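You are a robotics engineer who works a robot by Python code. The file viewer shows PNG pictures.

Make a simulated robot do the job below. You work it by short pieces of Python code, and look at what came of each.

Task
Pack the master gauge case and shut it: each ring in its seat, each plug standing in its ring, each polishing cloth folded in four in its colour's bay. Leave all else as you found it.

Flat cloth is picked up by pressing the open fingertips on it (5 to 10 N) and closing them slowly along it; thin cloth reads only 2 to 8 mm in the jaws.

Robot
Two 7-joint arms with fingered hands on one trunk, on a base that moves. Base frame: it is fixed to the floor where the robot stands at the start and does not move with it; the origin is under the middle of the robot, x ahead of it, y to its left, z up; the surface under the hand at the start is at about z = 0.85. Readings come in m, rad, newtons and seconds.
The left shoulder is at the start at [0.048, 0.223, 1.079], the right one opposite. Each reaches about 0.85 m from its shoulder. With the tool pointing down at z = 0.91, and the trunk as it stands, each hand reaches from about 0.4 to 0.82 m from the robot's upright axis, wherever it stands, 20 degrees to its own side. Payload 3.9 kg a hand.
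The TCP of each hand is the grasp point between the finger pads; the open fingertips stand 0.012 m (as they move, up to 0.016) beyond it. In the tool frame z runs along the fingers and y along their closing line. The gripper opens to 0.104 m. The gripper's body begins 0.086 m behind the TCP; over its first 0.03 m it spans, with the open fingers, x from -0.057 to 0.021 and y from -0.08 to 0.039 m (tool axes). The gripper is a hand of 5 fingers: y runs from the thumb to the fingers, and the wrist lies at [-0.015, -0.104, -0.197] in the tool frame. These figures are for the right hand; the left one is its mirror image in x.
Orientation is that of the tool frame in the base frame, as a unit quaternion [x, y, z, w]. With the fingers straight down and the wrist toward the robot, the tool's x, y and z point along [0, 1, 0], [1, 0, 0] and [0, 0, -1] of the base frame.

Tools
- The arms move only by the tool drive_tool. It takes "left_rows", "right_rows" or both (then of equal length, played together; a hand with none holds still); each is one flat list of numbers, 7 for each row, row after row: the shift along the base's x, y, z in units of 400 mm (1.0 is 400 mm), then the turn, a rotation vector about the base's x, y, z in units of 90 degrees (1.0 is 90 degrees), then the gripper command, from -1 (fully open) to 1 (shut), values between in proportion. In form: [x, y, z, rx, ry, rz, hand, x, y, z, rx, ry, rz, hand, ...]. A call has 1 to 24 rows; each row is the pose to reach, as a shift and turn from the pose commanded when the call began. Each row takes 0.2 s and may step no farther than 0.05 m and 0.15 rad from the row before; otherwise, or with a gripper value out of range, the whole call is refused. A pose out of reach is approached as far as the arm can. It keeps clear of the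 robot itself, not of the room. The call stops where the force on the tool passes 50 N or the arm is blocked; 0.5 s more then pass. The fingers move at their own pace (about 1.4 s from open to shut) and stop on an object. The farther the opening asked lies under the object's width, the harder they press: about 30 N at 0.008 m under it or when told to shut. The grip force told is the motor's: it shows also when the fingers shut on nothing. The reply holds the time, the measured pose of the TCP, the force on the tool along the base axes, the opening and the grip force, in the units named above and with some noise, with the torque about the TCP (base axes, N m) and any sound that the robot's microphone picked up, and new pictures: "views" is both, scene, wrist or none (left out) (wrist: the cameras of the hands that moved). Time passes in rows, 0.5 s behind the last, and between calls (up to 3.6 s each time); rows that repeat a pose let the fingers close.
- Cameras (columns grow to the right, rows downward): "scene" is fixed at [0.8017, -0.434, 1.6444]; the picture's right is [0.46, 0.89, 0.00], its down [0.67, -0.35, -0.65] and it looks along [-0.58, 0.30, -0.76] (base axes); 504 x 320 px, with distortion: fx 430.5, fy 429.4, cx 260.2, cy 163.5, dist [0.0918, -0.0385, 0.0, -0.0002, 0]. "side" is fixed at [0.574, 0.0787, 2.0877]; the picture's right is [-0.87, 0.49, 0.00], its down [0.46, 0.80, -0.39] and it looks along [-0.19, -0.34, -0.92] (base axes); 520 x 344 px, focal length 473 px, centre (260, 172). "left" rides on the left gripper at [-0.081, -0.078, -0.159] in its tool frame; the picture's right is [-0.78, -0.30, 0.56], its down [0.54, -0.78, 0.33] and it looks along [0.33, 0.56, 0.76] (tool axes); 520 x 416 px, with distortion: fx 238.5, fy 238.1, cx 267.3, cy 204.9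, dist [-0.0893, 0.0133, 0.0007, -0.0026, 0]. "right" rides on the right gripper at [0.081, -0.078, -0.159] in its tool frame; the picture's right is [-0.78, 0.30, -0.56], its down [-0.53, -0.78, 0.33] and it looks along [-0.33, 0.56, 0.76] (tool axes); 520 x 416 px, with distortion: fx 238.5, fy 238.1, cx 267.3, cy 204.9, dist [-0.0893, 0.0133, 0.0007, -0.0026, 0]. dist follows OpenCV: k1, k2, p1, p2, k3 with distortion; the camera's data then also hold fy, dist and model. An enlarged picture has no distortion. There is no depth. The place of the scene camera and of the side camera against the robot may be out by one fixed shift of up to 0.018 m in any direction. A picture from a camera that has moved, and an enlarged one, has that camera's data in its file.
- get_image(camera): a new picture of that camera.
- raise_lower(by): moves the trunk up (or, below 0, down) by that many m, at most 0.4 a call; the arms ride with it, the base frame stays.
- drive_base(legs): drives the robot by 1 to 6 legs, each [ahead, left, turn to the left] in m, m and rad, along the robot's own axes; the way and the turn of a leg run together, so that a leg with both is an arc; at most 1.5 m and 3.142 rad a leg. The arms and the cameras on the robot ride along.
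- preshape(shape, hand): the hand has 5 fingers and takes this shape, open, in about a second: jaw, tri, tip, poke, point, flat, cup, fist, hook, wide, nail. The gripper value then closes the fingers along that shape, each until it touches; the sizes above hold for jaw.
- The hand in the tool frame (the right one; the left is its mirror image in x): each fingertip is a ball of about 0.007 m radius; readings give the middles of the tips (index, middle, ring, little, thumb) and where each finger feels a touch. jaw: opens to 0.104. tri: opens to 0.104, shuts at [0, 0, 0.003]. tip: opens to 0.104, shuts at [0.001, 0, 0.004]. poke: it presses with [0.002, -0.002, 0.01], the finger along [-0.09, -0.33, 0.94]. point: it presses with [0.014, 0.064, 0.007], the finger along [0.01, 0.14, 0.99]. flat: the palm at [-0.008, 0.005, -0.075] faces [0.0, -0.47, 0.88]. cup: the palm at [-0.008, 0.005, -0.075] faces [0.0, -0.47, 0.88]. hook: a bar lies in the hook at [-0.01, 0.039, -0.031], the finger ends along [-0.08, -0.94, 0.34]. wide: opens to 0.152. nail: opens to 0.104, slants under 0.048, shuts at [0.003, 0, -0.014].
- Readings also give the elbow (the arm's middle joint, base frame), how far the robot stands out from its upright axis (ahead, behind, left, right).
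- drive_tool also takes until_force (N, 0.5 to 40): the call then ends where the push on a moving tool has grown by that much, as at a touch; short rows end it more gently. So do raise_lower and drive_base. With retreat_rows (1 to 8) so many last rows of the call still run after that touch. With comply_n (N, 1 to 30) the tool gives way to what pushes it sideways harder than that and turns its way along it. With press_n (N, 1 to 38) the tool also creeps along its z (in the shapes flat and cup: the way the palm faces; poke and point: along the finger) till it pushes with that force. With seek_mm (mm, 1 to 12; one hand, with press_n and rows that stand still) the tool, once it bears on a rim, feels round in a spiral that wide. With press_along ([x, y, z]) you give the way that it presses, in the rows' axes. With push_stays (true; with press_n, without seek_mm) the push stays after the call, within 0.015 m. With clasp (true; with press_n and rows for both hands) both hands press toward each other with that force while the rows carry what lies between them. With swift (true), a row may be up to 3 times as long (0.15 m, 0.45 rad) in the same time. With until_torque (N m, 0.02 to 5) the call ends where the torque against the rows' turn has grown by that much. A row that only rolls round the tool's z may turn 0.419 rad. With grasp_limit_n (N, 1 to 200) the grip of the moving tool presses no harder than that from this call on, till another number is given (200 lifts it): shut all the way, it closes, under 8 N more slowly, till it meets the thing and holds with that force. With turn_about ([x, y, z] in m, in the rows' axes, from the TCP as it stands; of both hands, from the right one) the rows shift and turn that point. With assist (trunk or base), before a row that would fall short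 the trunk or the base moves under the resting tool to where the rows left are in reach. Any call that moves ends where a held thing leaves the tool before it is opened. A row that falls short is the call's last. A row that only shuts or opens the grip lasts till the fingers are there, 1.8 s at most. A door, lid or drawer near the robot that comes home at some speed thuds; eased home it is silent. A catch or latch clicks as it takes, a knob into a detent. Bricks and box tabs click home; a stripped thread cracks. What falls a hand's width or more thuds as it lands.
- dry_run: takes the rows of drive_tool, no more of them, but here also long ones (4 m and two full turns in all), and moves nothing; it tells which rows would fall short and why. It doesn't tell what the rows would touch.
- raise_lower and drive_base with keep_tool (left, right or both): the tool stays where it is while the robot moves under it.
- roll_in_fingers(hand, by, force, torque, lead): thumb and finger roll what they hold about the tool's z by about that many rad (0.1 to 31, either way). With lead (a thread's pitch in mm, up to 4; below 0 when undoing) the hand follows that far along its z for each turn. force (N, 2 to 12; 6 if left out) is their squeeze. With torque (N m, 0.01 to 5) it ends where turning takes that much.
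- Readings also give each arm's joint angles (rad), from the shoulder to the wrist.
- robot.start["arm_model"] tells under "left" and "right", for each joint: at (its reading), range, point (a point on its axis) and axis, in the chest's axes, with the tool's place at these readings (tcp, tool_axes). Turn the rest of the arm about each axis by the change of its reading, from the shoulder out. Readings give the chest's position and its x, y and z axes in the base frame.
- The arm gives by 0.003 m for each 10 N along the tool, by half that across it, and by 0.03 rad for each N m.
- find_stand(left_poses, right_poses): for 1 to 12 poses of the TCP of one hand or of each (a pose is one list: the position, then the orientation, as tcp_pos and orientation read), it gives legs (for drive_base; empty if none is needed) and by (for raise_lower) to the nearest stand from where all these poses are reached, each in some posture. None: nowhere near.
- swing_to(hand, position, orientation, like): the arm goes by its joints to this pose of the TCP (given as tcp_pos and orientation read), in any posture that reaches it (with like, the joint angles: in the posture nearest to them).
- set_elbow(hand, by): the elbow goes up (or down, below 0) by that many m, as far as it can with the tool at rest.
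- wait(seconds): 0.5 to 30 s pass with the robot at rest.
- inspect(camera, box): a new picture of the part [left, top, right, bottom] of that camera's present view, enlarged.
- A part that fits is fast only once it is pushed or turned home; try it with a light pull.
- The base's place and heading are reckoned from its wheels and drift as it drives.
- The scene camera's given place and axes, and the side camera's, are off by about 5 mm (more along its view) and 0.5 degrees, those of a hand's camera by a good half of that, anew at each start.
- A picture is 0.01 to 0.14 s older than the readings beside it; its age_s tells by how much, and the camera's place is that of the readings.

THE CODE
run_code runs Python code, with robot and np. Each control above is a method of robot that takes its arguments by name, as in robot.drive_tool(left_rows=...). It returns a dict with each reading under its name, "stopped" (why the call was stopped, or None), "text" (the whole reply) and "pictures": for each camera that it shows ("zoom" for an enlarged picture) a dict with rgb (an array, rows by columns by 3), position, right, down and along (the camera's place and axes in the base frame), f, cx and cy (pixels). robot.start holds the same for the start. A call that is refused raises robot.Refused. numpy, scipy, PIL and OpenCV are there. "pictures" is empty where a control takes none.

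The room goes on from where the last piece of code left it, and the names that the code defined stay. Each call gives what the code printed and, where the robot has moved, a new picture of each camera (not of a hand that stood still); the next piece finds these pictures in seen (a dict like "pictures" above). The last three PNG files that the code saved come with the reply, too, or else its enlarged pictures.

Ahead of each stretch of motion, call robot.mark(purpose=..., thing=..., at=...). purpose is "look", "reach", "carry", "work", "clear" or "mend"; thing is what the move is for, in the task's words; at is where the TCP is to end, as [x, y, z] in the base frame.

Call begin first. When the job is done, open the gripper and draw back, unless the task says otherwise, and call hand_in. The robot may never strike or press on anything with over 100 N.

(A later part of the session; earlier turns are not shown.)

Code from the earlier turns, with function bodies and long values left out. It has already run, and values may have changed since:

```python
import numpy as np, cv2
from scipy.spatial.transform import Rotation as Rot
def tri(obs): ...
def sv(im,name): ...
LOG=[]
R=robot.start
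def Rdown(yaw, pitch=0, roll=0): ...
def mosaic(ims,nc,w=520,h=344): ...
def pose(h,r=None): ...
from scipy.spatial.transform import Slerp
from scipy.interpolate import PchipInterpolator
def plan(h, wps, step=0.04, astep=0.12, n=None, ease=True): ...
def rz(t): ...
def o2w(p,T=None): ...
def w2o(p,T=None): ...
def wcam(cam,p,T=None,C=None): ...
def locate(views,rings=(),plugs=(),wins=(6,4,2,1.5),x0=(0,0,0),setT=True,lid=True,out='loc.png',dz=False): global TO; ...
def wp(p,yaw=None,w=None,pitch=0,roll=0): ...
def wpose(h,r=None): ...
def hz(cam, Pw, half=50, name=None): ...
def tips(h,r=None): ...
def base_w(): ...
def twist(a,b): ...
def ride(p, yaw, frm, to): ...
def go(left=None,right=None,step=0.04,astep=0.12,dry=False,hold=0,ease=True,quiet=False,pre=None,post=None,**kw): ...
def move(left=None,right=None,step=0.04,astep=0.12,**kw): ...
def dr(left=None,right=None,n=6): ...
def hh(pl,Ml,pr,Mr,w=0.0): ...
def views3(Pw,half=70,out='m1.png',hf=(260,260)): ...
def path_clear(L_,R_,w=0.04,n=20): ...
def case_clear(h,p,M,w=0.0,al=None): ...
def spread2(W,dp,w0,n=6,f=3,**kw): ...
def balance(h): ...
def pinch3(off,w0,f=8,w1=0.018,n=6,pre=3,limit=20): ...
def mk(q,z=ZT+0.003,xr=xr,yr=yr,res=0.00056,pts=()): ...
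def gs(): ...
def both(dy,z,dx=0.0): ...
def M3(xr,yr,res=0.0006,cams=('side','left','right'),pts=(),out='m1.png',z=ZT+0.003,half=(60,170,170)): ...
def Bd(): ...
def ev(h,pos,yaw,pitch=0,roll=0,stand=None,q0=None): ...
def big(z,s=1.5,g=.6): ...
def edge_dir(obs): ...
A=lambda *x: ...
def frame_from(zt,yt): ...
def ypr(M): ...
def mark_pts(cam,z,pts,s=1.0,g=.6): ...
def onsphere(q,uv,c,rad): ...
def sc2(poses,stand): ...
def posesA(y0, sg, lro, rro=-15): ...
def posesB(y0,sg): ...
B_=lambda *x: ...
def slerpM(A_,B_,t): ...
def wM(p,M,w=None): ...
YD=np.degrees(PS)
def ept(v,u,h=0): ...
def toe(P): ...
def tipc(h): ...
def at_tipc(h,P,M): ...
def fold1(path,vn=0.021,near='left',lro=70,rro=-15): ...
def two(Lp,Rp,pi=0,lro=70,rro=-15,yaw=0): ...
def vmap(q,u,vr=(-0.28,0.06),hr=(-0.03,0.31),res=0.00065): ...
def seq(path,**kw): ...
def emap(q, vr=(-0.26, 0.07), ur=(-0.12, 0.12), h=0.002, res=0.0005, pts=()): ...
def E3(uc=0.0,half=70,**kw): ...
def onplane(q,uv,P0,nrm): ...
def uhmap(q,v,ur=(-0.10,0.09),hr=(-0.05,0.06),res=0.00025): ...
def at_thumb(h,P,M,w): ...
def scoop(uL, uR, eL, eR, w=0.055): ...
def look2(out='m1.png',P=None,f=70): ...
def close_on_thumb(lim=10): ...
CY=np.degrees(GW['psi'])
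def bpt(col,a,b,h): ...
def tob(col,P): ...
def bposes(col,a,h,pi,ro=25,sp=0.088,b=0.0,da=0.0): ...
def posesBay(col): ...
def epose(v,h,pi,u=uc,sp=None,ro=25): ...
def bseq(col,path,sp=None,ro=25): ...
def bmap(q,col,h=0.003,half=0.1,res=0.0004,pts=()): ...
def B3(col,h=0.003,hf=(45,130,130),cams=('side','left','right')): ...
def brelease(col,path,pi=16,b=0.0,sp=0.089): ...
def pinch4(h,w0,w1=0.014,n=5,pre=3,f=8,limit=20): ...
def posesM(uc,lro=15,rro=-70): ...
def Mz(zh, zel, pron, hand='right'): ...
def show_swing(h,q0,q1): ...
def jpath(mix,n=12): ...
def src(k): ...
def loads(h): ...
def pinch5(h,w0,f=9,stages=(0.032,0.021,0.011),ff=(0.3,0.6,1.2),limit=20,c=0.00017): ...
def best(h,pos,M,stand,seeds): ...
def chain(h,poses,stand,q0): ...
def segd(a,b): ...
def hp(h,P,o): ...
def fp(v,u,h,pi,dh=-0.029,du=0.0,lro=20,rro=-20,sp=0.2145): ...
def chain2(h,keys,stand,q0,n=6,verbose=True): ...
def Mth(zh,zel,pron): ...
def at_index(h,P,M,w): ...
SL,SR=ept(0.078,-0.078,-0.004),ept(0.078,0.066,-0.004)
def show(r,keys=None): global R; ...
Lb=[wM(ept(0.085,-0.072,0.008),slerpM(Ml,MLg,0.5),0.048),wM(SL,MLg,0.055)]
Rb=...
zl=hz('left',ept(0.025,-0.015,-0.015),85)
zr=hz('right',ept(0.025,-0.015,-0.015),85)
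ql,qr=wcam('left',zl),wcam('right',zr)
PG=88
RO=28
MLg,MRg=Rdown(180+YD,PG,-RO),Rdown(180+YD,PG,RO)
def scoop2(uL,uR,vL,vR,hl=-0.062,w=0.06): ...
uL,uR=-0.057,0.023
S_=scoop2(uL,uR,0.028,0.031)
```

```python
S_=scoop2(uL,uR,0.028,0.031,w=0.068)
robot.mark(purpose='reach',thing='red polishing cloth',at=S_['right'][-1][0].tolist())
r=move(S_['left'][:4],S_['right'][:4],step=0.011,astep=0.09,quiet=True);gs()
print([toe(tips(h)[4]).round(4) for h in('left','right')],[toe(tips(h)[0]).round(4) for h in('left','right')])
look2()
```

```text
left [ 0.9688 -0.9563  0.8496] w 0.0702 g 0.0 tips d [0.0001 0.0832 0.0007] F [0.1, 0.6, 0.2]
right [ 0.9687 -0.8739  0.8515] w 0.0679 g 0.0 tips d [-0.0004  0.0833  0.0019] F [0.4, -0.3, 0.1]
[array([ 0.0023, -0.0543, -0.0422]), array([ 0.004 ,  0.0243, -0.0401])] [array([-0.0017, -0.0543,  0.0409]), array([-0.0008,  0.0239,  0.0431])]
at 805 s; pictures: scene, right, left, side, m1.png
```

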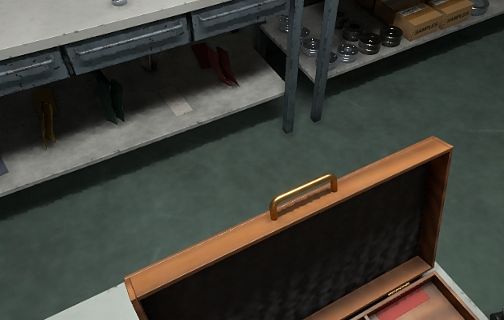

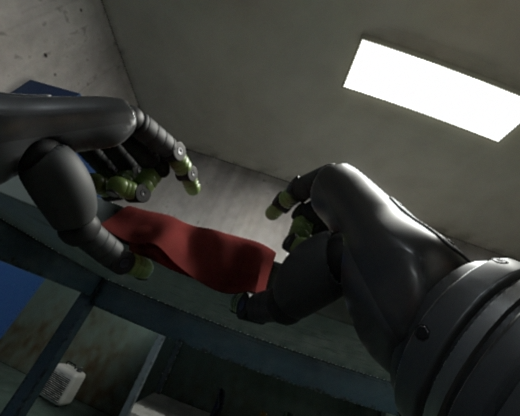

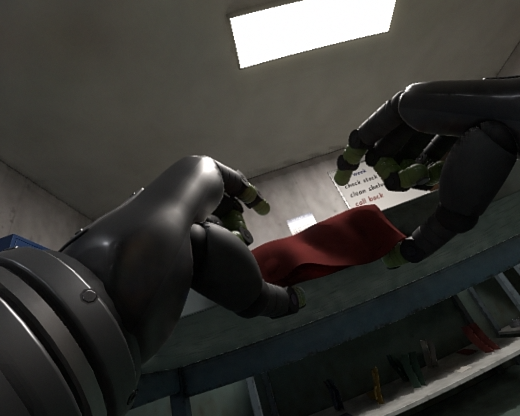

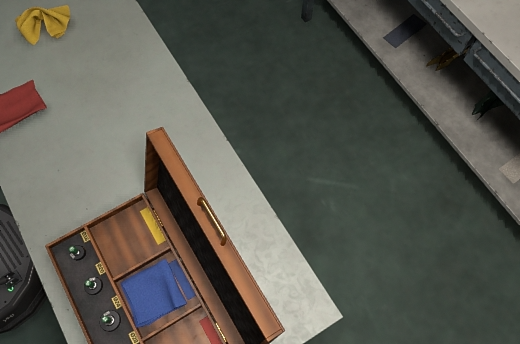

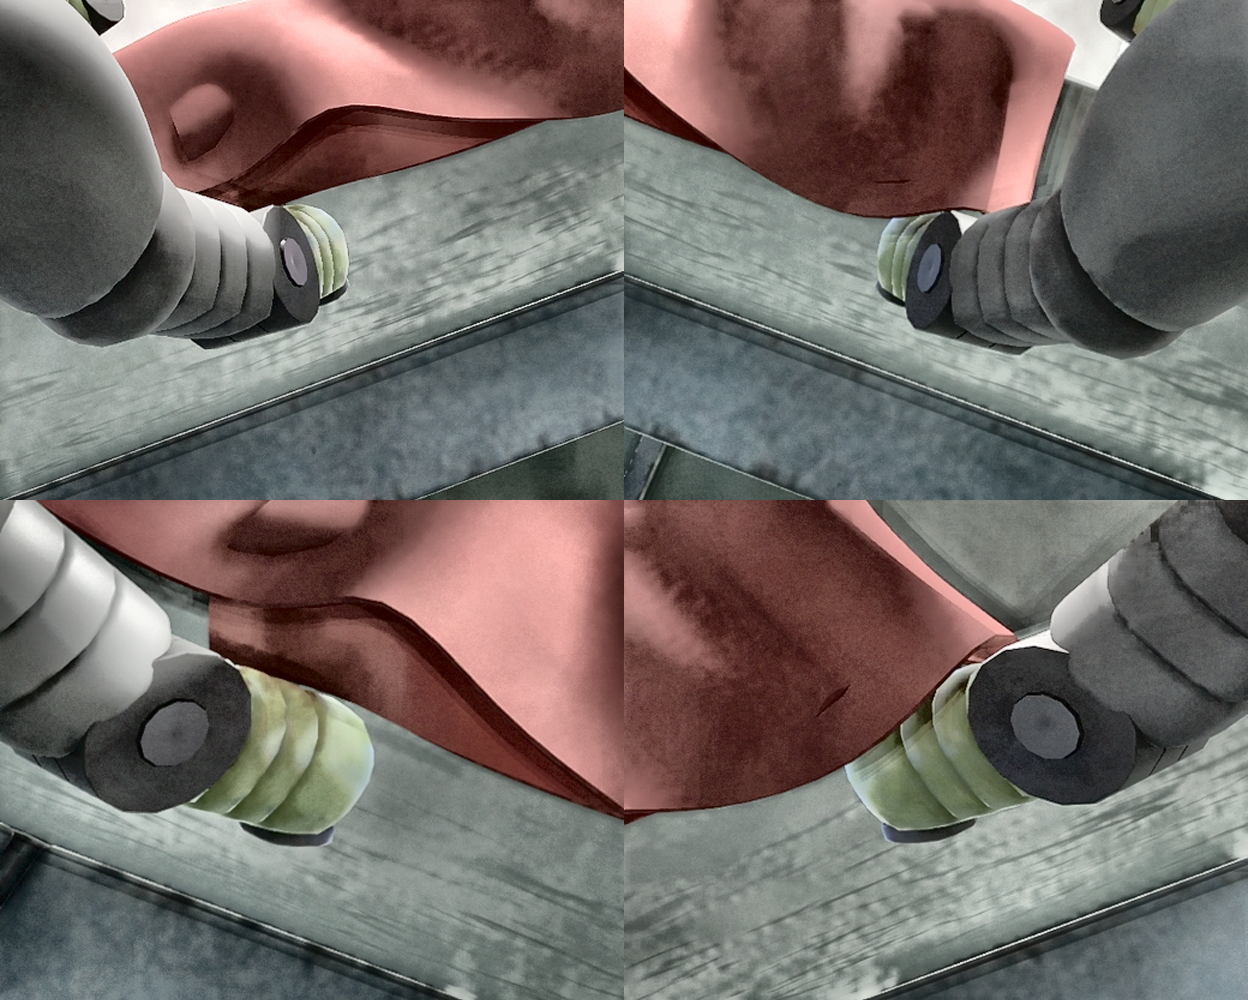

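```python
r=move(S_['left'][4:],S_['right'][4:],step=0.007,quiet=True);gs()
print([toe(tips(h)[4]).round(4) for h in('left','right')])
look2()
```

```text
left [ 0.9944 -0.9585  0.8791] w 0.0702 g 0.0 tips d [0.0001 0.0832 0.0007] F [0.3, 0.4, -0.1]
right [ 0.994  -0.8756  0.8794] w 0.0679 g 0.1 tips d [-0.0004  0.0833  0.0019] F [0.2, -0.3, -0.1]
[array([ 0.0277, -0.0572, -0.0127]), array([ 0.0293,  0.022 , -0.0122])]
at 807 s; pictures: scene, right, left, side, m1.png
```

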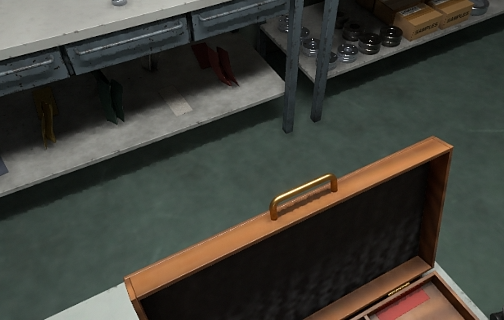

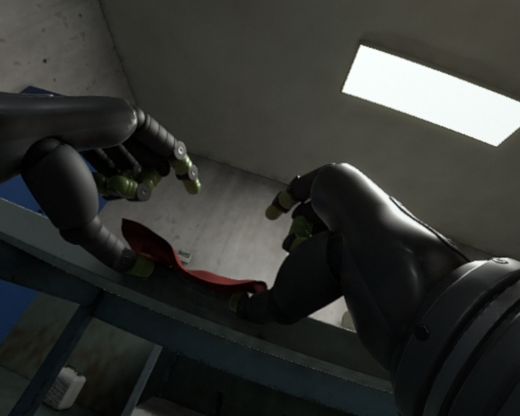

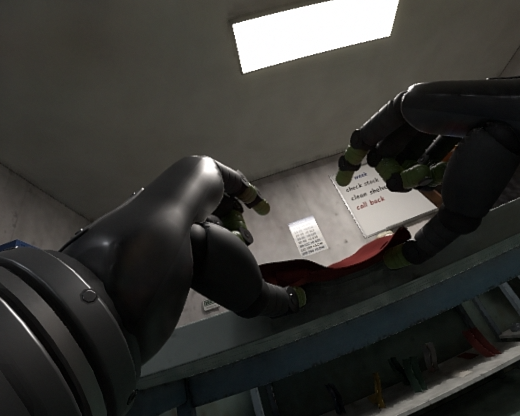

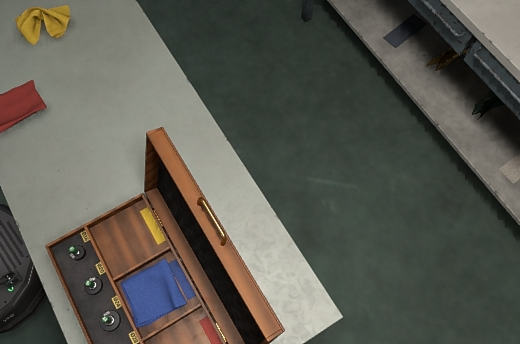

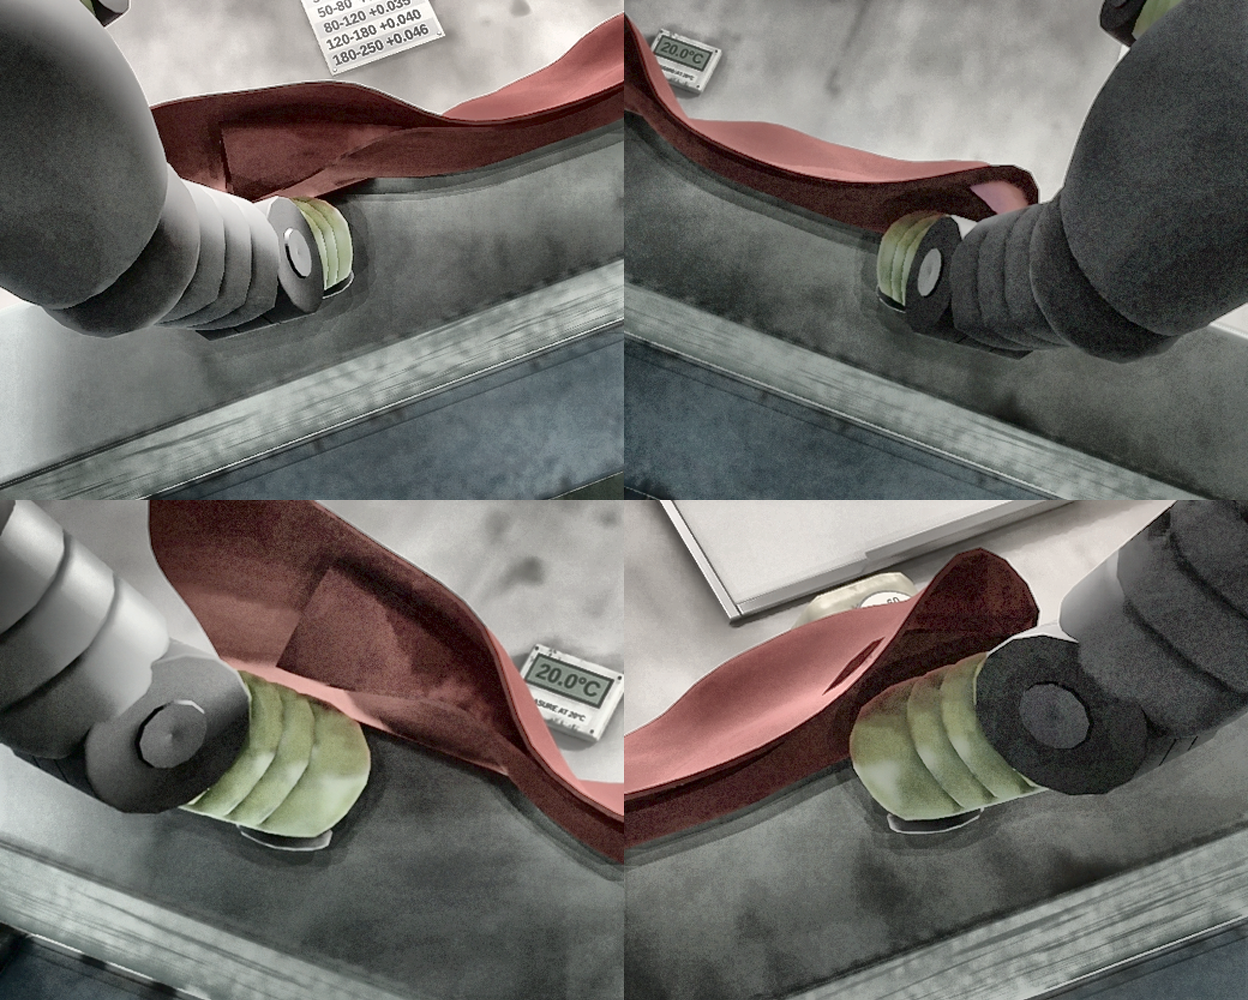

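```python
P=ept(0.035,-0.06,0.0)
zl=hz('left',P,50);zr=hz('right',P,55);ql,qr=wcam('left',zl),wcam('right',zr)
sv(mosaic([big(zl,1.5,.4),big(zr,1.5,.4)],2,w=780,h=624),'m1.png');print(zl['rgb'].shape,zr['rgb'].shape,toe(ql['position']),toe(qr['position']))
```

```text
(417, 520, 3) (417, 520, 3) [ 0.20645487 -0.06558038 -0.04247598] [ 0.21368339  0.02713163 -0.04329335]
at 807 s; pictures: m1.png
```

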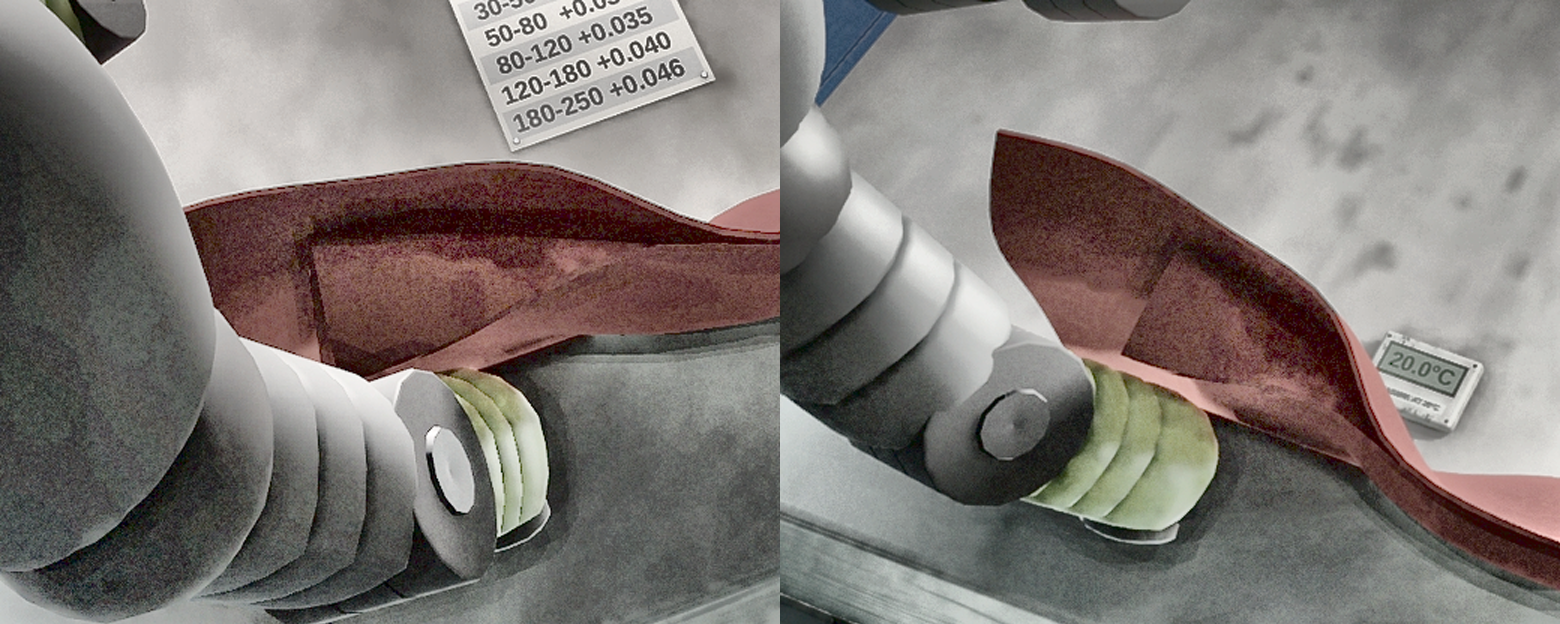

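```python
for nm,a,b in(('low corner',(310,235),(400,237)),('low bend',(335,365),(345,355))):
    P,e=tri([(ql,B_(*a)),(qr,B_(*b))]);print(nm,toe(P).round(4),e)
print(toe(tips('left')[4]).round(4))
```

```text
low corner [ 0.0371 -0.0647  0.0072] [0.0009, 0.0009]
low bend [ 0.0299 -0.0663 -0.0045] [0.0022, 0.0022]
[ 0.0277 -0.0572 -0.0127]
at 807 s; pictures: none, as the robot has not moved
```

```python
W_={}
for h,M,d in(('left',MLg,[-0.002,0.005,0.003]),('right',MRg,[0,0.001,0.003])):
    T=tips(h)[4]+np.array(d);W_[h]=[wM(at_thumb(h,T,M,w_),M,w_) for w_ in(0.045,0.025,0.007)]
print(path_clear(W_['left'],W_['right'],0.03))
robot.mark(purpose='reach',thing='red polishing cloth',at=W_['right'][-1][0].tolist())
r=go(W_['left'],W_['right'],step=0.0055,ease=False,quiet=True,post={'left':1.0,'right':1.0},grasp_limit_n=4);gs();print([toe(tipc(h)).round(4) for h in('left','right')])
look2()
```

```text
0.02568409373042113
left [ 0.9935 -0.9535  0.8515] w 0.0 g 4.3 tips d [-0.0002  0.0148 -0.0007] F [0.7, 0.2, 0.7]
right [ 0.9963 -0.8762  0.8512] w 0.0 g 3.9 tips d [0.0004 0.0139 0.0013] F [-0.4, -0.5, 0.5]
[array([ 0.0235, -0.0517,  0.0003]), array([0.0292, 0.0205, 0.0024])]
at 810 s; pictures: scene, right, left, side, m1.png
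```

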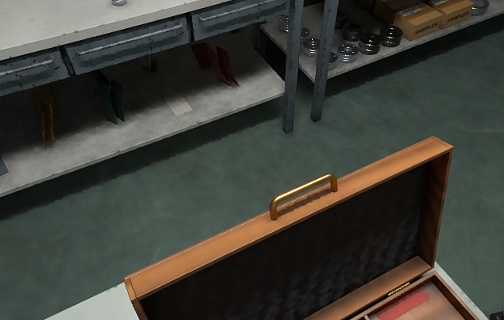

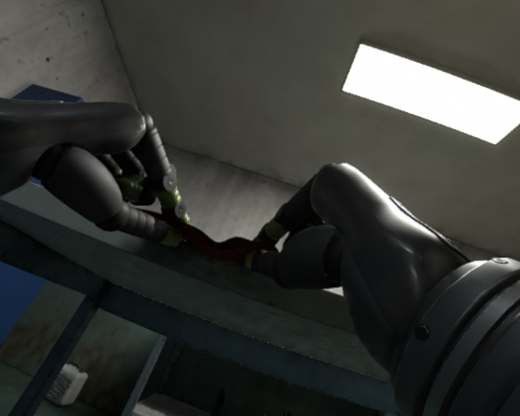

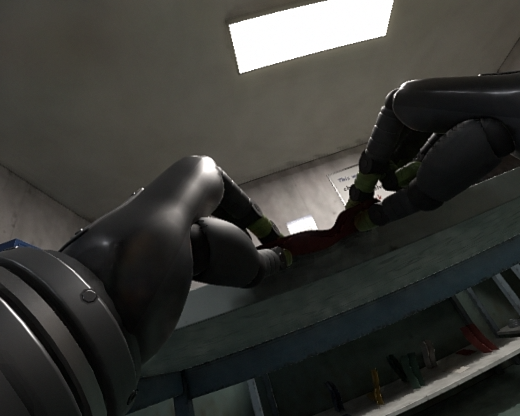

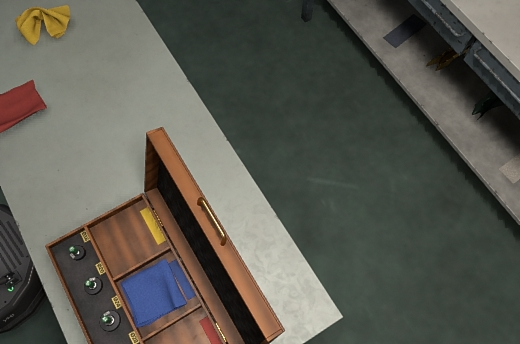

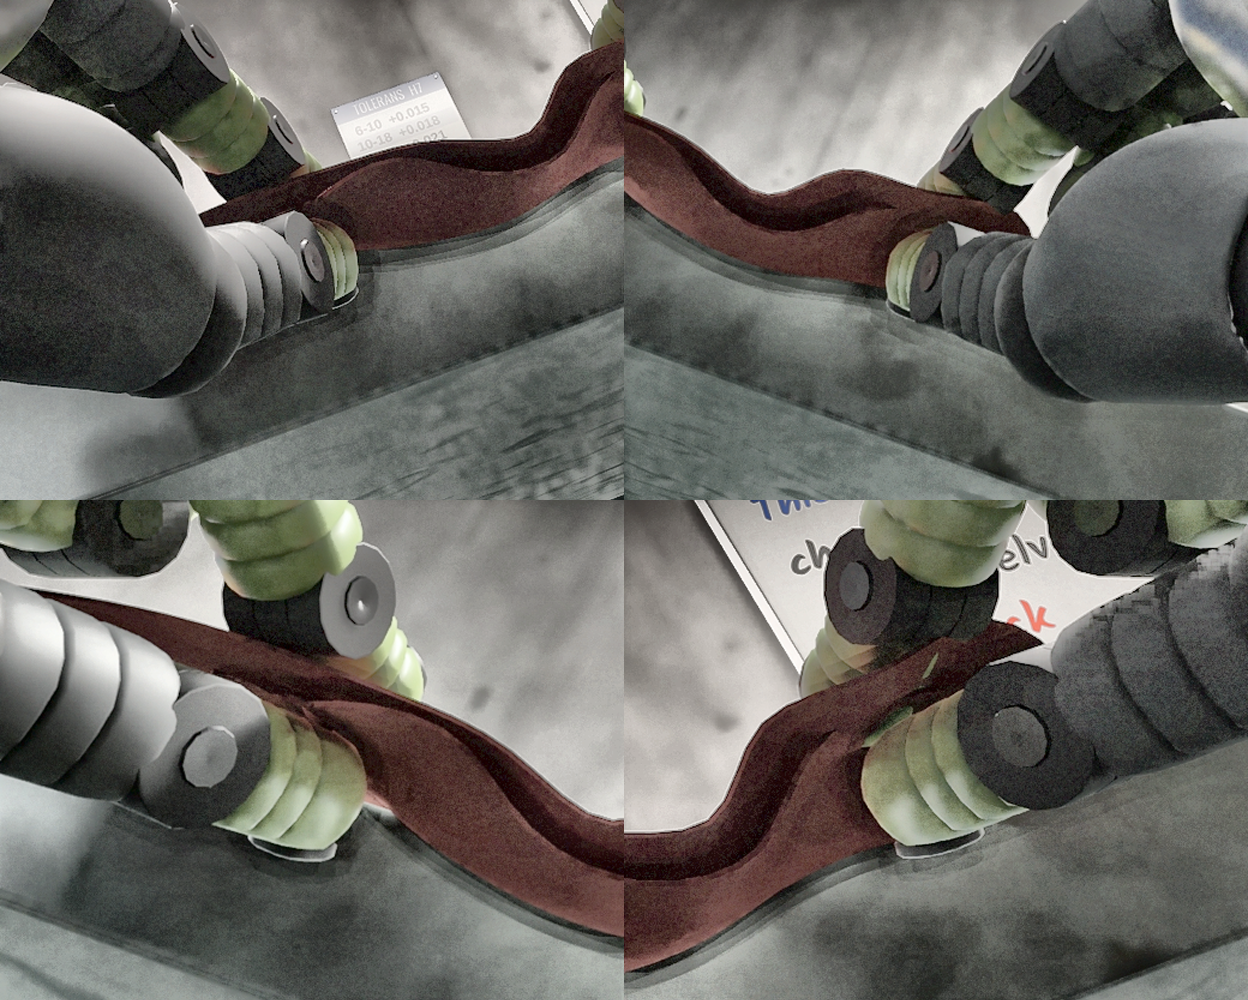

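```python
SP2=0.081
def posesBay(col,b=0.01,pi=12,dyaw=0):
    P=[]
    for a,h in((0.066,0.29),(-0.06,0.12),(0.038,0.033)):
        o=bposes(col,a,h,pi,sp=SP2,b=b)
        P+=[(k,o[k][0],180+CY+dyaw,pi,s*25) for k,s in(('left',-1),('right',1))]
    return P
res=[];P=posesBay('red')
for bx in(1.12,1.16,1.19):
    for by in (-0.50,-0.46,-0.42):
        if np.hypot(bx-1.41,by+0.17)<0.36: continue
        for hdg in(135,145,155,165):
            for z in(1.265,1.17):
                a=sc2(P,(bx,by,hdg,z));res.append((min(a[3],(0.632-a[1])*8,a[2]*5)-100*a[0],(bx,by,hdg,z),a))
res.sort(key=lambda t:-t[0])
for r_ in res[:8]:print(np.round(r_[0],2),r_[1],np.round(r_[2],3))
for pi in(6,10,14):
    for a,h,w in((0.038,0.033,0.0),(0.044,0.034,0.014),(0.056,0.044,0.016),(0.072,0.07,0.022),(-0.06,0.12,0)):
        o=bposes('red',a,h,pi,sp=SP2,b=0.008);print(pi,a,h,np.array([case_clear(k,*o[k],w) for k in o]).round(3).tolist(),round(hh(*o['left'],*o['right'],w),3))
```

```text
0.14 (1.16, -0.46, 155, 1.265) [0.    0.611 0.069 0.16 ]
0.14 (1.19, -0.46, 155, 1.17) [0.    0.603 0.088 0.16 ]
0.11 (1.16, -0.46, 155, 1.17) [0.    0.579 0.084 0.12 ]
0.1 (1.12, -0.46, 155, 1.265) [0.    0.581 0.064 0.11 ]
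0.06 (1.12, -0.42, 155, 1.265) [0.    0.557 0.073 0.07 ]
0.04 (1.12, -0.46, 155, 1.17) [0.    0.548 0.078 0.05 ]
0.04 (1.12, -0.42, 165, 1.265) [0.    0.555 0.056 0.05 ]
0.02 (1.12, -0.46, 145, 1.265) [0.    0.617 0.082 0.05 ]
6 0.038 0.033 [[0.017, 0.02, 0.097], [0.017, 0.027, 0.097]] 0.011
6 0.044 0.034 [[0.011, 0.014, 0.1], [0.011, 0.021, 0.1]] 0.011
6 0.056 0.044 [[0.012, 0.011, 0.113], [0.012, 0.014, 0.113]] 0.011
6 0.072 0.07 [[0.035, 0.02, 0.134], [0.035, 0.017, 0.134]] 0.011
6 -0.06 0.12 [[0.087, 0.151, 0.025], [0.087, 0.152, 0.025]] 0.011
10 0.038 0.033 [[0.014, 0.015, 0.101], [0.014, 0.024, 0.101]] 0.011
10 0.044 0.034 [[0.009, 0.009, 0.104], [0.009, 0.019, 0.104]] 0.011
10 0.056 0.044 [[0.011, 0.007, 0.117], [0.011, 0.013, 0.117]] 0.011
10 0.072 0.07 [[0.033, 0.018, 0.137], [0.033, 0.016, 0.137]] 0.011
10 -0.06 0.12 [[0.088, 0.146, 0.028], [0.088, 0.148, 0.028]] 0.011
14 0.038 0.033 [[0.012, 0.01, 0.104], [0.012, 0.021, 0.104]] 0.011
14 0.044 0.034 [[0.007, 0.005, 0.106], [0.007, 0.016, 0.106]] 0.011
14 0.056 0.044 [[0.01, 0.004, 0.119], [0.01, 0.011, 0.119]] 0.011
14 0.072 0.07 [[0.032, 0.016, 0.139], [0.032, 0.014, 0.139]] 0.011
14 -0.06 0.12 [[0.088, 0.14, 0.032], [0.088, 0.143, 0.032]] 0.011
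at 810 s; pictures: none, as the robot has not moved
```

```python
frm=base_w();to=np.array([1.168,-0.457,np.radians(155)])
uc=(toe(tipc('left'))[1]+toe(tipc('right'))[1])/2
def epose2(v,h,pi,sp,ro=28,dv=0.0):
    out=[]
    for k,s in(('left',-1),('right',1)):
        M=Rdown(180+YD,pi,s*ro);out.append(wM(at_tipc(k,ept(v+s*dv/2,uc+s*sp/2,h),M),M))
    return out
o=bposes('red',0.066,0.318,12,ro=27,sp=SP2,b=0.01)
W_=[epose2(0.018,0.035,80,0.076,dv=0.004),epose2(-0.025,0.125,55,0.079),epose2(-0.09,0.235,32,0.08)]
fin=[];PP={}
for k,s in(('left',-1),('right',1)):
    p_,y_=ride(o[k][0],180+CY,frm,to);fin.append(wp(p_,y_,None,12,s*27));print(p_,y_);PP[k]=(p_,Rdown(y_,12,s*27))
L_=[w[0] for w in W_]+[fin[0]];R_=[w[1] for w in W_]+[fin[1]]
def arc_pose(frm,leg,t):
    vx,vy,th=np.array(leg)*t
    V=np.eye(2) if abs(th)<1e-6 else np.array([[np.sin(th),-(1-np.cos(th))],[1-np.cos(th),np.sin(th)]])/th
    d=rz(frm[2])[:2,:2]@V@[vx,vy];return np.array([frm[0]+d[0],frm[1]+d[1],frm[2]+th])
leg=twist(frm,to)
for t in np.linspace(0,1,6):
    b_=arc_pose(frm,leg,t);c_=[]
    for k in PP:
        p_,_=ride(PP[k][0],0,b_,frm);c_.append((p_[:2].round(3).tolist(),case_clear(k,p_,rz(b_[2]-frm[2])@PP[k][1])[2]))
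    print(b_.round(3),c_)
print(path_clear(L_,R_,0.0),dr(L_,R_,n=20))
```

```text
[ 0.8058565  -0.74634778  1.17921461] -143.56038023556656
[ 0.75612655 -0.67899327  1.17921461] -143.56038023556656
[ 1.357 -0.826 -2.968] [([0.806, -0.746], np.float64(0.367)), ([0.756, -0.679], np.float64(0.218))]
[ 1.301 -0.763 -3.09 ] [([0.764, -0.616], np.float64(0.25)), ([0.723, -0.544], np.float64(0.131))]
[ 1.254 -0.693 -3.212] [([0.739, -0.482], np.float64(0.176)), ([0.707, -0.405], np.float64(0.122))]
[ 1.216 -0.618 -3.334] [([0.73, -0.346], np.float64(0.168)), ([0.708, -0.266], np.float64(0.132))]
[ 1.187 -0.539 -3.456] [([0.738, -0.21], np.float64(0.177)), ([0.726, -0.127], np.float64(0.159))]
[ 1.168 -0.457 -3.578] [([0.762, -0.076], np.float64(0.203)), ([0.76, 0.008], np.float64(0.203))]
0.02421745870895771 every row is in reach
at 810 s; pictures: scene, side
```

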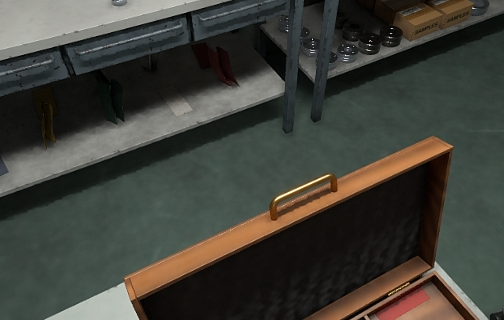

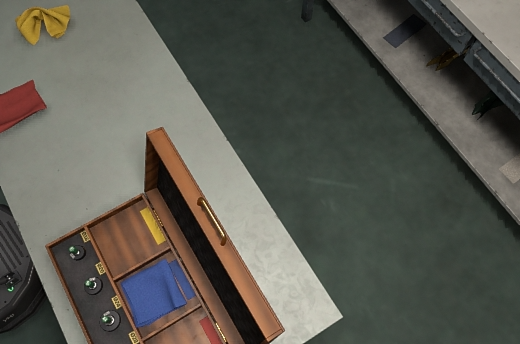

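```python
mid_=[]
for i,k in enumerate(('left','right')):
    mid_.append((w2o(o2w(W_[2][i][0])*0.62+PP[k][0]*0.38+[0,0,0.022]),slerpM(W_[2][i][1],fin[i][1],0.4),None))
L_=[w[0] for w in W_]+[mid_[0],fin[0]];R_=[w[1] for w in W_]+[mid_[1],fin[1]]
def joint_plan(L_,R_,n):
    # common timing for both hands, so that their spacing is kept
    (pl,Ml),(pr,Mr)=pose('left'),pose('right')
    Pl=np.array([pl]+[w[0] for w in L_]);Pr=np.array([pr]+[w[0] for w in R_]);Rl=Rot.from_matrix(np.array([Ml]+[w[1] for w in L_]));Rr=Rot.from_matrix(np.array([Mr]+[w[1] for w in R_]))
    s=np.r_[0,np.cumsum(np.linalg.norm(np.diff((Pl+Pr)/2,axis=0),axis=1)+0.1*(Rl[1:]*Rl[:-1].inv()).magnitude()+1e-5)]
    t=np.linspace(0,s[-1],n+1)[1:].clip(0,s[-1]);c=PchipInterpolator(s,(Pl+Pr)/2,axis=0)(t);d=PchipInterpolator(s,Pr-Pl,axis=0)(t)
    return [(p,M,None) for p,M in zip(c-d/2,Slerp(s,Rl)(t).as_matrix())],[(p,M,None) for p,M in zip(c+d/2,Slerp(s,Rr)(t).as_matrix())]
L2,R2=joint_plan(L_,R_,14)
a=plan('left',L2,n=24);b=plan('right',R2,n=24);print(np.linalg.norm(a[0]-b[0],axis=1).round(3),path_clear(L2,R2,0.0))
```

```text
[0.079 0.081 0.081 0.082 0.083 0.083 0.083 0.084 0.084 0.084 0.085 0.085
 0.085 0.086 0.085 0.084 0.083 0.082 0.082 0.082 0.082 0.082 0.083 0.084] 0.02457595195812151
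at 810 s; pictures: none, as the robot has not moved
```

```python
SP2=0.078;RO=28
o=bposes('red',0.066,0.318,12,ro=RO,sp=SP2,b=0.01)
W_=[epose2(0.018,0.035,80,0.074,dv=0.004),epose2(-0.025,0.125,55,0.076),epose2(-0.09,0.235,32,0.077)]
fin=[];PP={};mid_=[]
for i,(k,s) in enumerate((('left',-1),('right',1))):
    p_,y_=ride(o[k][0],180+CY,frm,to);fin.append(wp(p_,y_,None,12,s*RO));PP[k]=(p_,Rdown(y_,12,s*RO))
    mid_.append((w2o(o2w(W_[2][i][0])*0.62+p_*0.38+[0,0,0.022]),slerpM(W_[2][i][1],fin[i][1],0.4),None))
L_=[w[0] for w in W_]+[mid_[0],fin[0]];R_=[w[1] for w in W_]+[mid_[1],fin[1]]
L2,R2=joint_plan(L_,R_,14);print(path_clear(L2,R2,0.0))
robot.mark(purpose='carry',thing='red polishing cloth',at=w2o(o['right'][0]).tolist())
r=move(L2,R2,step=0.022,astep=0.09,quiet=True,grasp_limit_n=5);gs();print(R['left_joint angles'],R['right_joint angles'])
views3(tipc('right')+[0.02,-0.03,-0.12],half=70,hf=(260,260))
```

```text
0.02583231597653768
left [ 0.806  -0.7459  1.1799] w 0.0 g 5.4 tips d [-0.0009  0.0144  0.001 ] F [0.3, -0.4, 0.1]
right [ 0.756  -0.679   1.1789] w 0.0 g 5.3 tips d [0.0016 0.0145 0.0011] F [-0.5, 0.4, -0.2]
[1.325, -0.213, -1.117, 1.44, 0.229, -1.763, 1.751] [1.159, 0.864, -0.681, 1.382, 1.709, -1.237, -0.007]
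at 818 s; pictures: scene, right, left, side, m1.png
```

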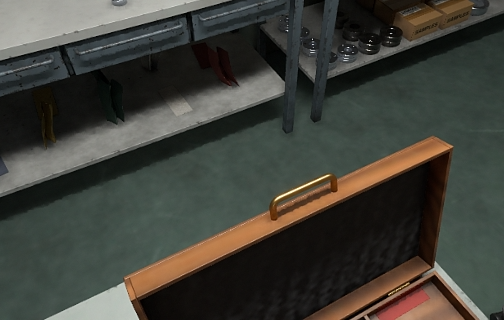

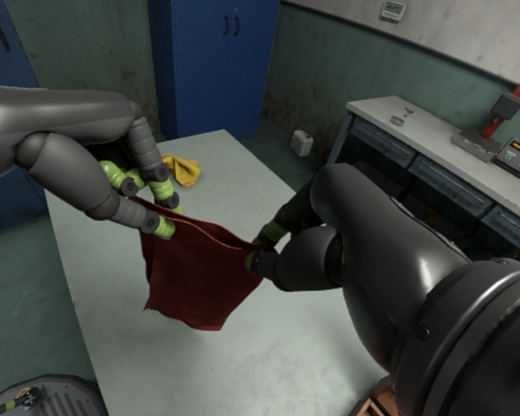

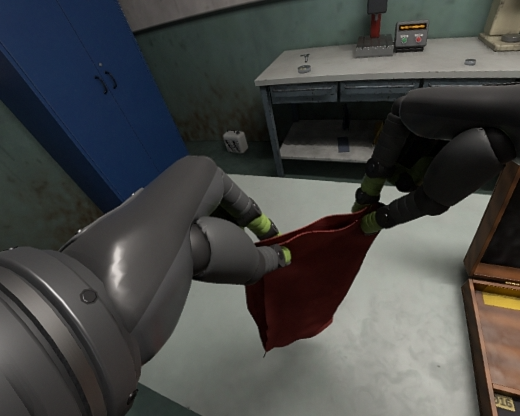

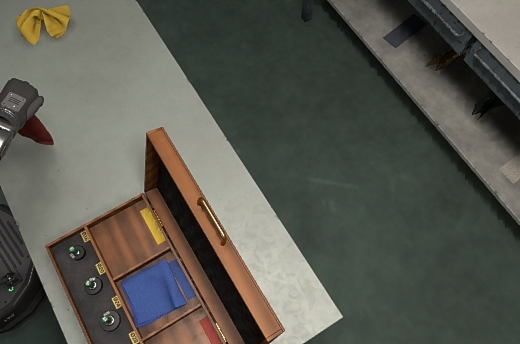

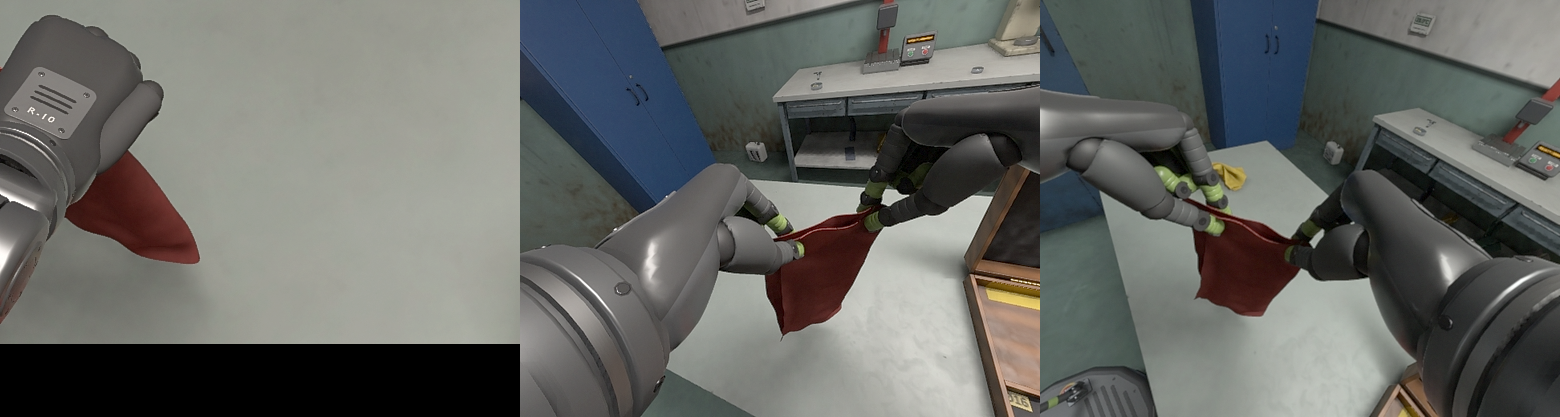

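```python
def riden(W,frm,to):
    out=[]
    for p,M,g in W:
        P,_=ride(o2w(p),0,frm,to);out.append((w2o(P),rz(frm[2]-to[2])@M,g))
    return out
path=[(0.058,0.011,0.275,12,0,0),(0.075,0.012,0.245,12,0,0),(0.012,0.01,0.19,12,0,0),(-0.06,0.008,0.121,12,0,0),(-0.003,0.006,0.078,11,0,0),(0.038,0.006,0.033,10,0,0)]
L_,R_=bseq('red',path,sp=SP2,ro=RO)
for to_ in((1.168,-0.457,155),(1.168,-0.457,150),(1.168,-0.457,160),(1.14,-0.44,155)):
    t_=np.array([to_[0],to_[1],np.radians(to_[2])]);print(to_,dr(riden(L_,base_w(),t_),riden(R_,base_w(),t_),n=24))
```

```text
(1.168, -0.457, 155) every row is in reach
(1.168, -0.457, 150) right hand would fall short: row 17 (row 17: joint 4 at its end (1 is at the shoulder); short by 0.012 m and 0.0 rad; another posture of the arm reaches the last pose; with assist the robot looks for a place from which the rows are in reach)
(1.168, -0.457, 160) every row is in reach
(1.14, -0.44, 155) every row is in reach
at 818 s; pictures: scene, side
```

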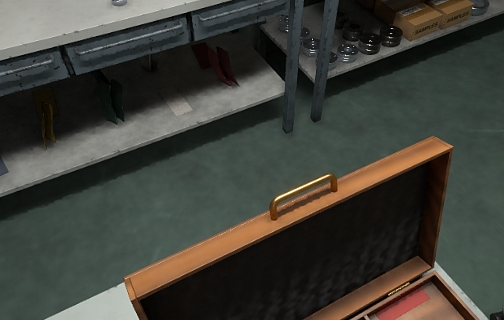

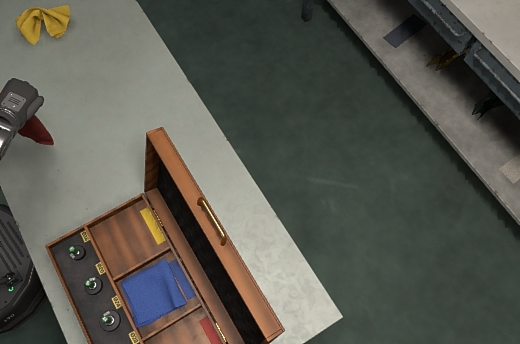

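```python
S=[]
for l in LOG:
    b=l.get('robot x, y, heading')
    if b is not None and (not S or np.abs(np.array(b)-S[-1][0]).max()>0.02): S.append((np.array(b),l['time'],l['stands out']))
for b,t,so in S: print(t,b.round(3),round(np.degrees(b[2])%360),so)
```

```text
2.7 [ 0.001 -0.     0.005] 0 [0.58, 0.311, 0.287, 0.567]
8.3 [-0.002 -0.853  0.009] 1 [0.58, 0.311, 0.288, 0.566]
26.7 [ 0.366 -1.722  1.572] 90 [0.53, 0.31, 0.538, 0.541]
30.5 [ 0.962 -1.716  1.576] 90 [0.53, 0.31, 0.538, 0.541]
37.3 [ 1.327 -1.365  3.12 ] 179 [0.576, 0.31, 0.438, 0.511]
42.9 [ 1.155 -0.493  2.471] 142 [0.577, 0.31, 0.436, 0.512]
200.3 [ 1.294 -0.645  3.135] 180 [0.422, 0.309, 0.518, 0.533]
360.6 [ 1.288 -0.908  3.116] 179 [0.536, 0.31, 0.495, 0.491]
515.2 [ 1.398 -0.96  -3.017] 187 [0.633, 0.31, 0.304, 0.492]
567.3 [ 1.267 -0.545  2.837] 163 [0.572, 0.31, 0.279, 0.453]
612.8 [ 1.394 -0.74   2.984] 171 [0.648, 0.31, 0.472, 0.452]
680.5 [ 1.392 -0.847 -3.016] 187 [0.65, 0.31, 0.46, 0.48]
at 818 s; pictures: none, as the robot has not moved
```

```python
to=np.array([1.163,-0.456,np.radians(156)])
r=show(robot.drive_base(legs=[twist(base_w(),to)]));print(Bd());gs()
pL=robot.get_image(camera='left')['pictures']['left'];pR=robot.get_image(camera='right')['pictures']['right']
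x=locate([('left',pL),('right',pR)],wins=(12,8,4,2,1.5))
print([tob('red',tipc(h)).round(4) for h in('left','right')],[ypr(wpose(h)[1]) for h in('left','right')])
```

```text
(np.float64(1.164188700878237), np.float64(-0.4521884723241969), np.float64(155.61943645506338))
left [ 0.755  -0.0747  1.1805] w 0.0 g 4.7 tips d [-0.0009  0.0144  0.001 ] F [0.0, -0.3, 0.2]
right [0.7528 0.0071 1.1789] w 0.0 g 5.8 tips d [0.0016 0.0145 0.0011] F [0.3, -0.5, -0.3]
fit n=1105 med=0.46 inl=0.87 [ 0.0016 -0.0023 -0.0029]
TO [-0.0718 -0.0461  0.0452] robot in world [ 1.1658 -0.4545] 2.7132
[array([ 0.0622, -0.0298,  0.3178]), array([0.0622, 0.0475, 0.3163])] [(np.float64(181.6), np.float64(12.0), np.float64(-28.1)), (np.float64(181.9), np.float64(11.9), np.float64(28.2))]
at 822 s; pictures: scene, right, left, side, loc.png
```

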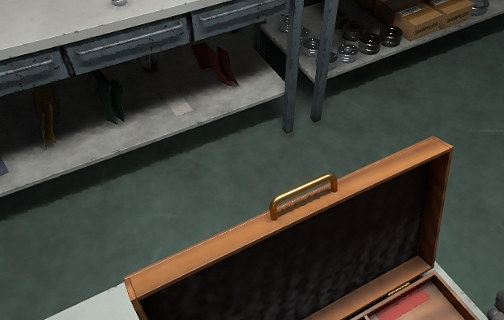

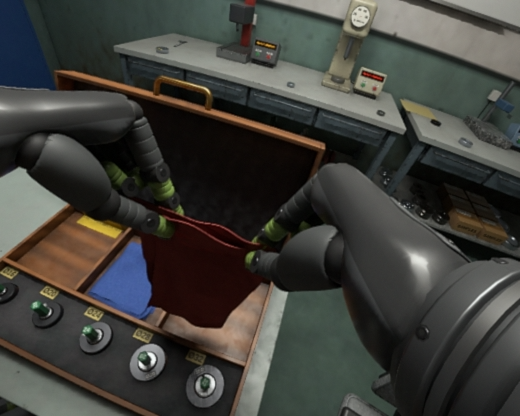

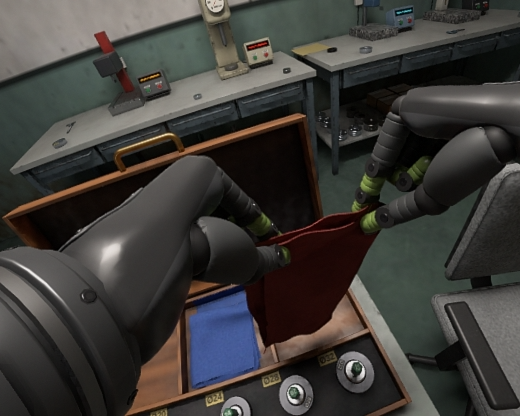

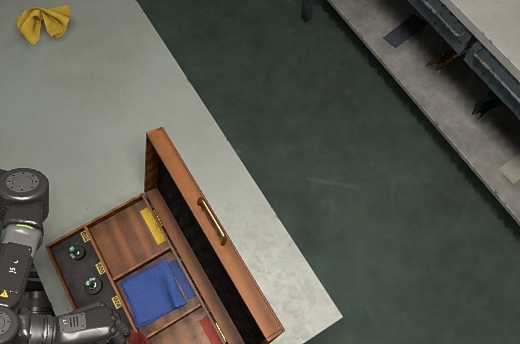

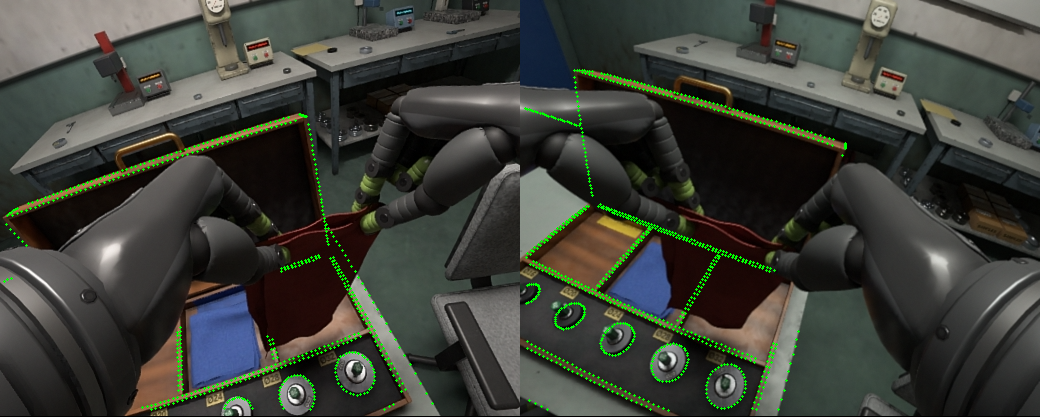

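```python
P=bpt('red',0.06,0.0,0.09)
zl=hz('left',P,75);zr=hz('right',P,75);ql,qr=wcam('left',zl),wcam('right',zr)
sv(mosaic([big(zl,1.5,.45),big(zr,1.5,.45)],2,w=780,h=624),'m1.png');print(zl['rgb'].shape,zr['rgb'].shape)
```

```text
(417, 520, 3) (417, 520, 3)
at 822 s; pictures: m1.png
```

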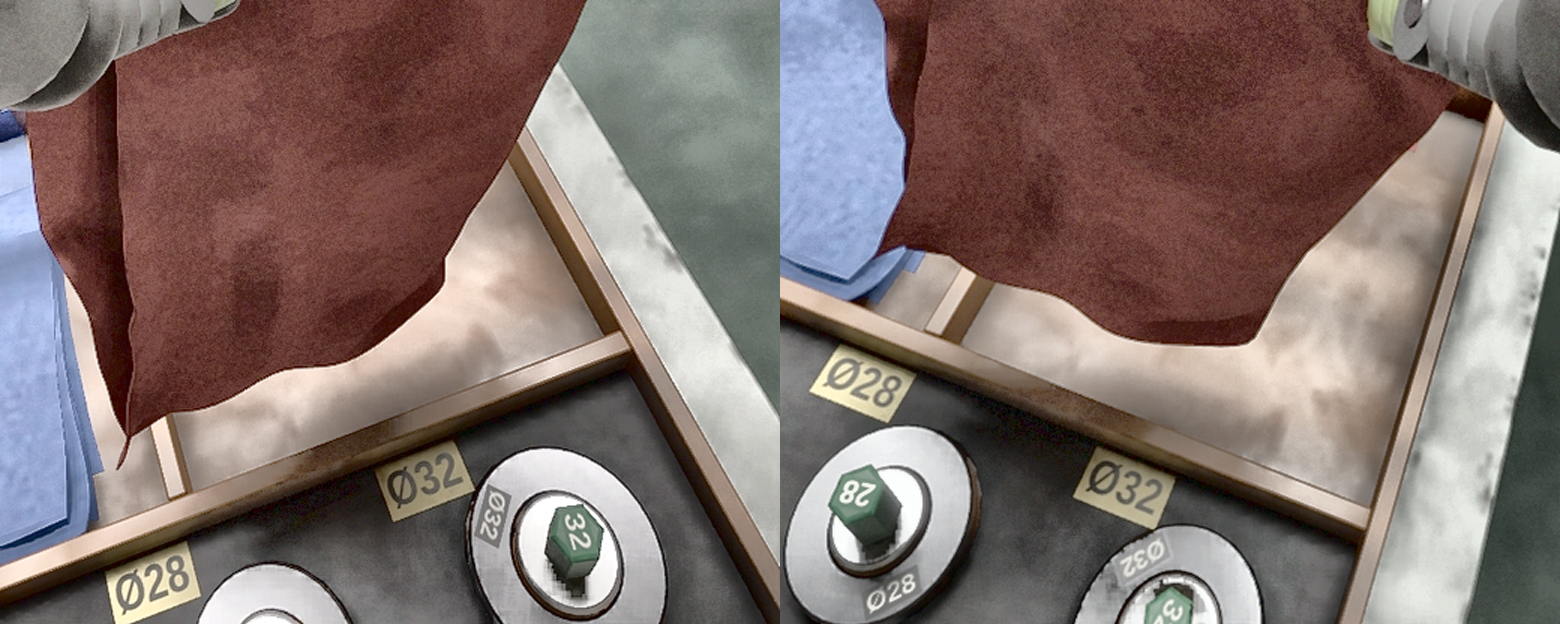

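```python
for nm,a,b in(('left tip',(119,468),(97,256)),('left near-layer',(133,432),(120,250)),('right',(443,283),(477,338)),('mid',(345,365),(350,336)),('wave',(290,370),(270,297))):
    P,e=tri([(ql,B_(*a)),(qr,B_(*b))]);print(nm,tob('red',P).round(4),e)
```

```text
left tip [ 0.0822 -0.0902  0.0968] [0.0001, 0.0001]
left near-layer [ 0.0784 -0.0827  0.104 ] [0.0019, 0.0019]
right [0.0574 0.0253 0.0672] [0.0001, 0.0001]
mid [ 0.0682 -0.0149  0.0601] [0.0001, 0.0001]
wave [ 0.0781 -0.0333  0.1094] [0.0009, 0.0009]
at 822 s; pictures: none, as the robot has not moved
```

```python
L_,R_=bseq('red',[(0.056,0.008,0.295,12,0.008,0),(0.052,0.006,0.276,12,0.013,0)],sp=0.077,ro=RO)
print(path_clear(L_,R_,0.0))
robot.mark(purpose='work',thing='red polishing cloth',at=R_[-1][0].tolist())
r=move(L_,R_,step=0.012,quiet=True);gs();print([tob('red',tipc(h)).round(4) for h in('left','right')])
P=bpt('red',0.06,0.0,0.04)
zl=hz('left',P,75);zr=hz('right',P,75);ql,qr=wcam('left',zl),wcam('right',zr)
sv(mosaic([big(zl,1.5,.45),big(zr,1.5,.45)],2,w=780,h=624),'m1.png')
```

```text
0.029299085110542397
left [ 0.7479 -0.0799  1.1327] w 0.0 g 5.0 tips d [-0.0009  0.0144  0.001 ] F [0.0, 0.4, -0.3]
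right [0.7465 0.0024 1.1464] w 0.0 g 4.7 tips d [0.0016 0.0145 0.0011] F [-0.4, -0.1, -0.4]
[array([ 0.0523, -0.0336,  0.27  ]), array([0.0527, 0.0442, 0.2838])]
at 824 s; pictures: scene, right, left, side, m1.png
```

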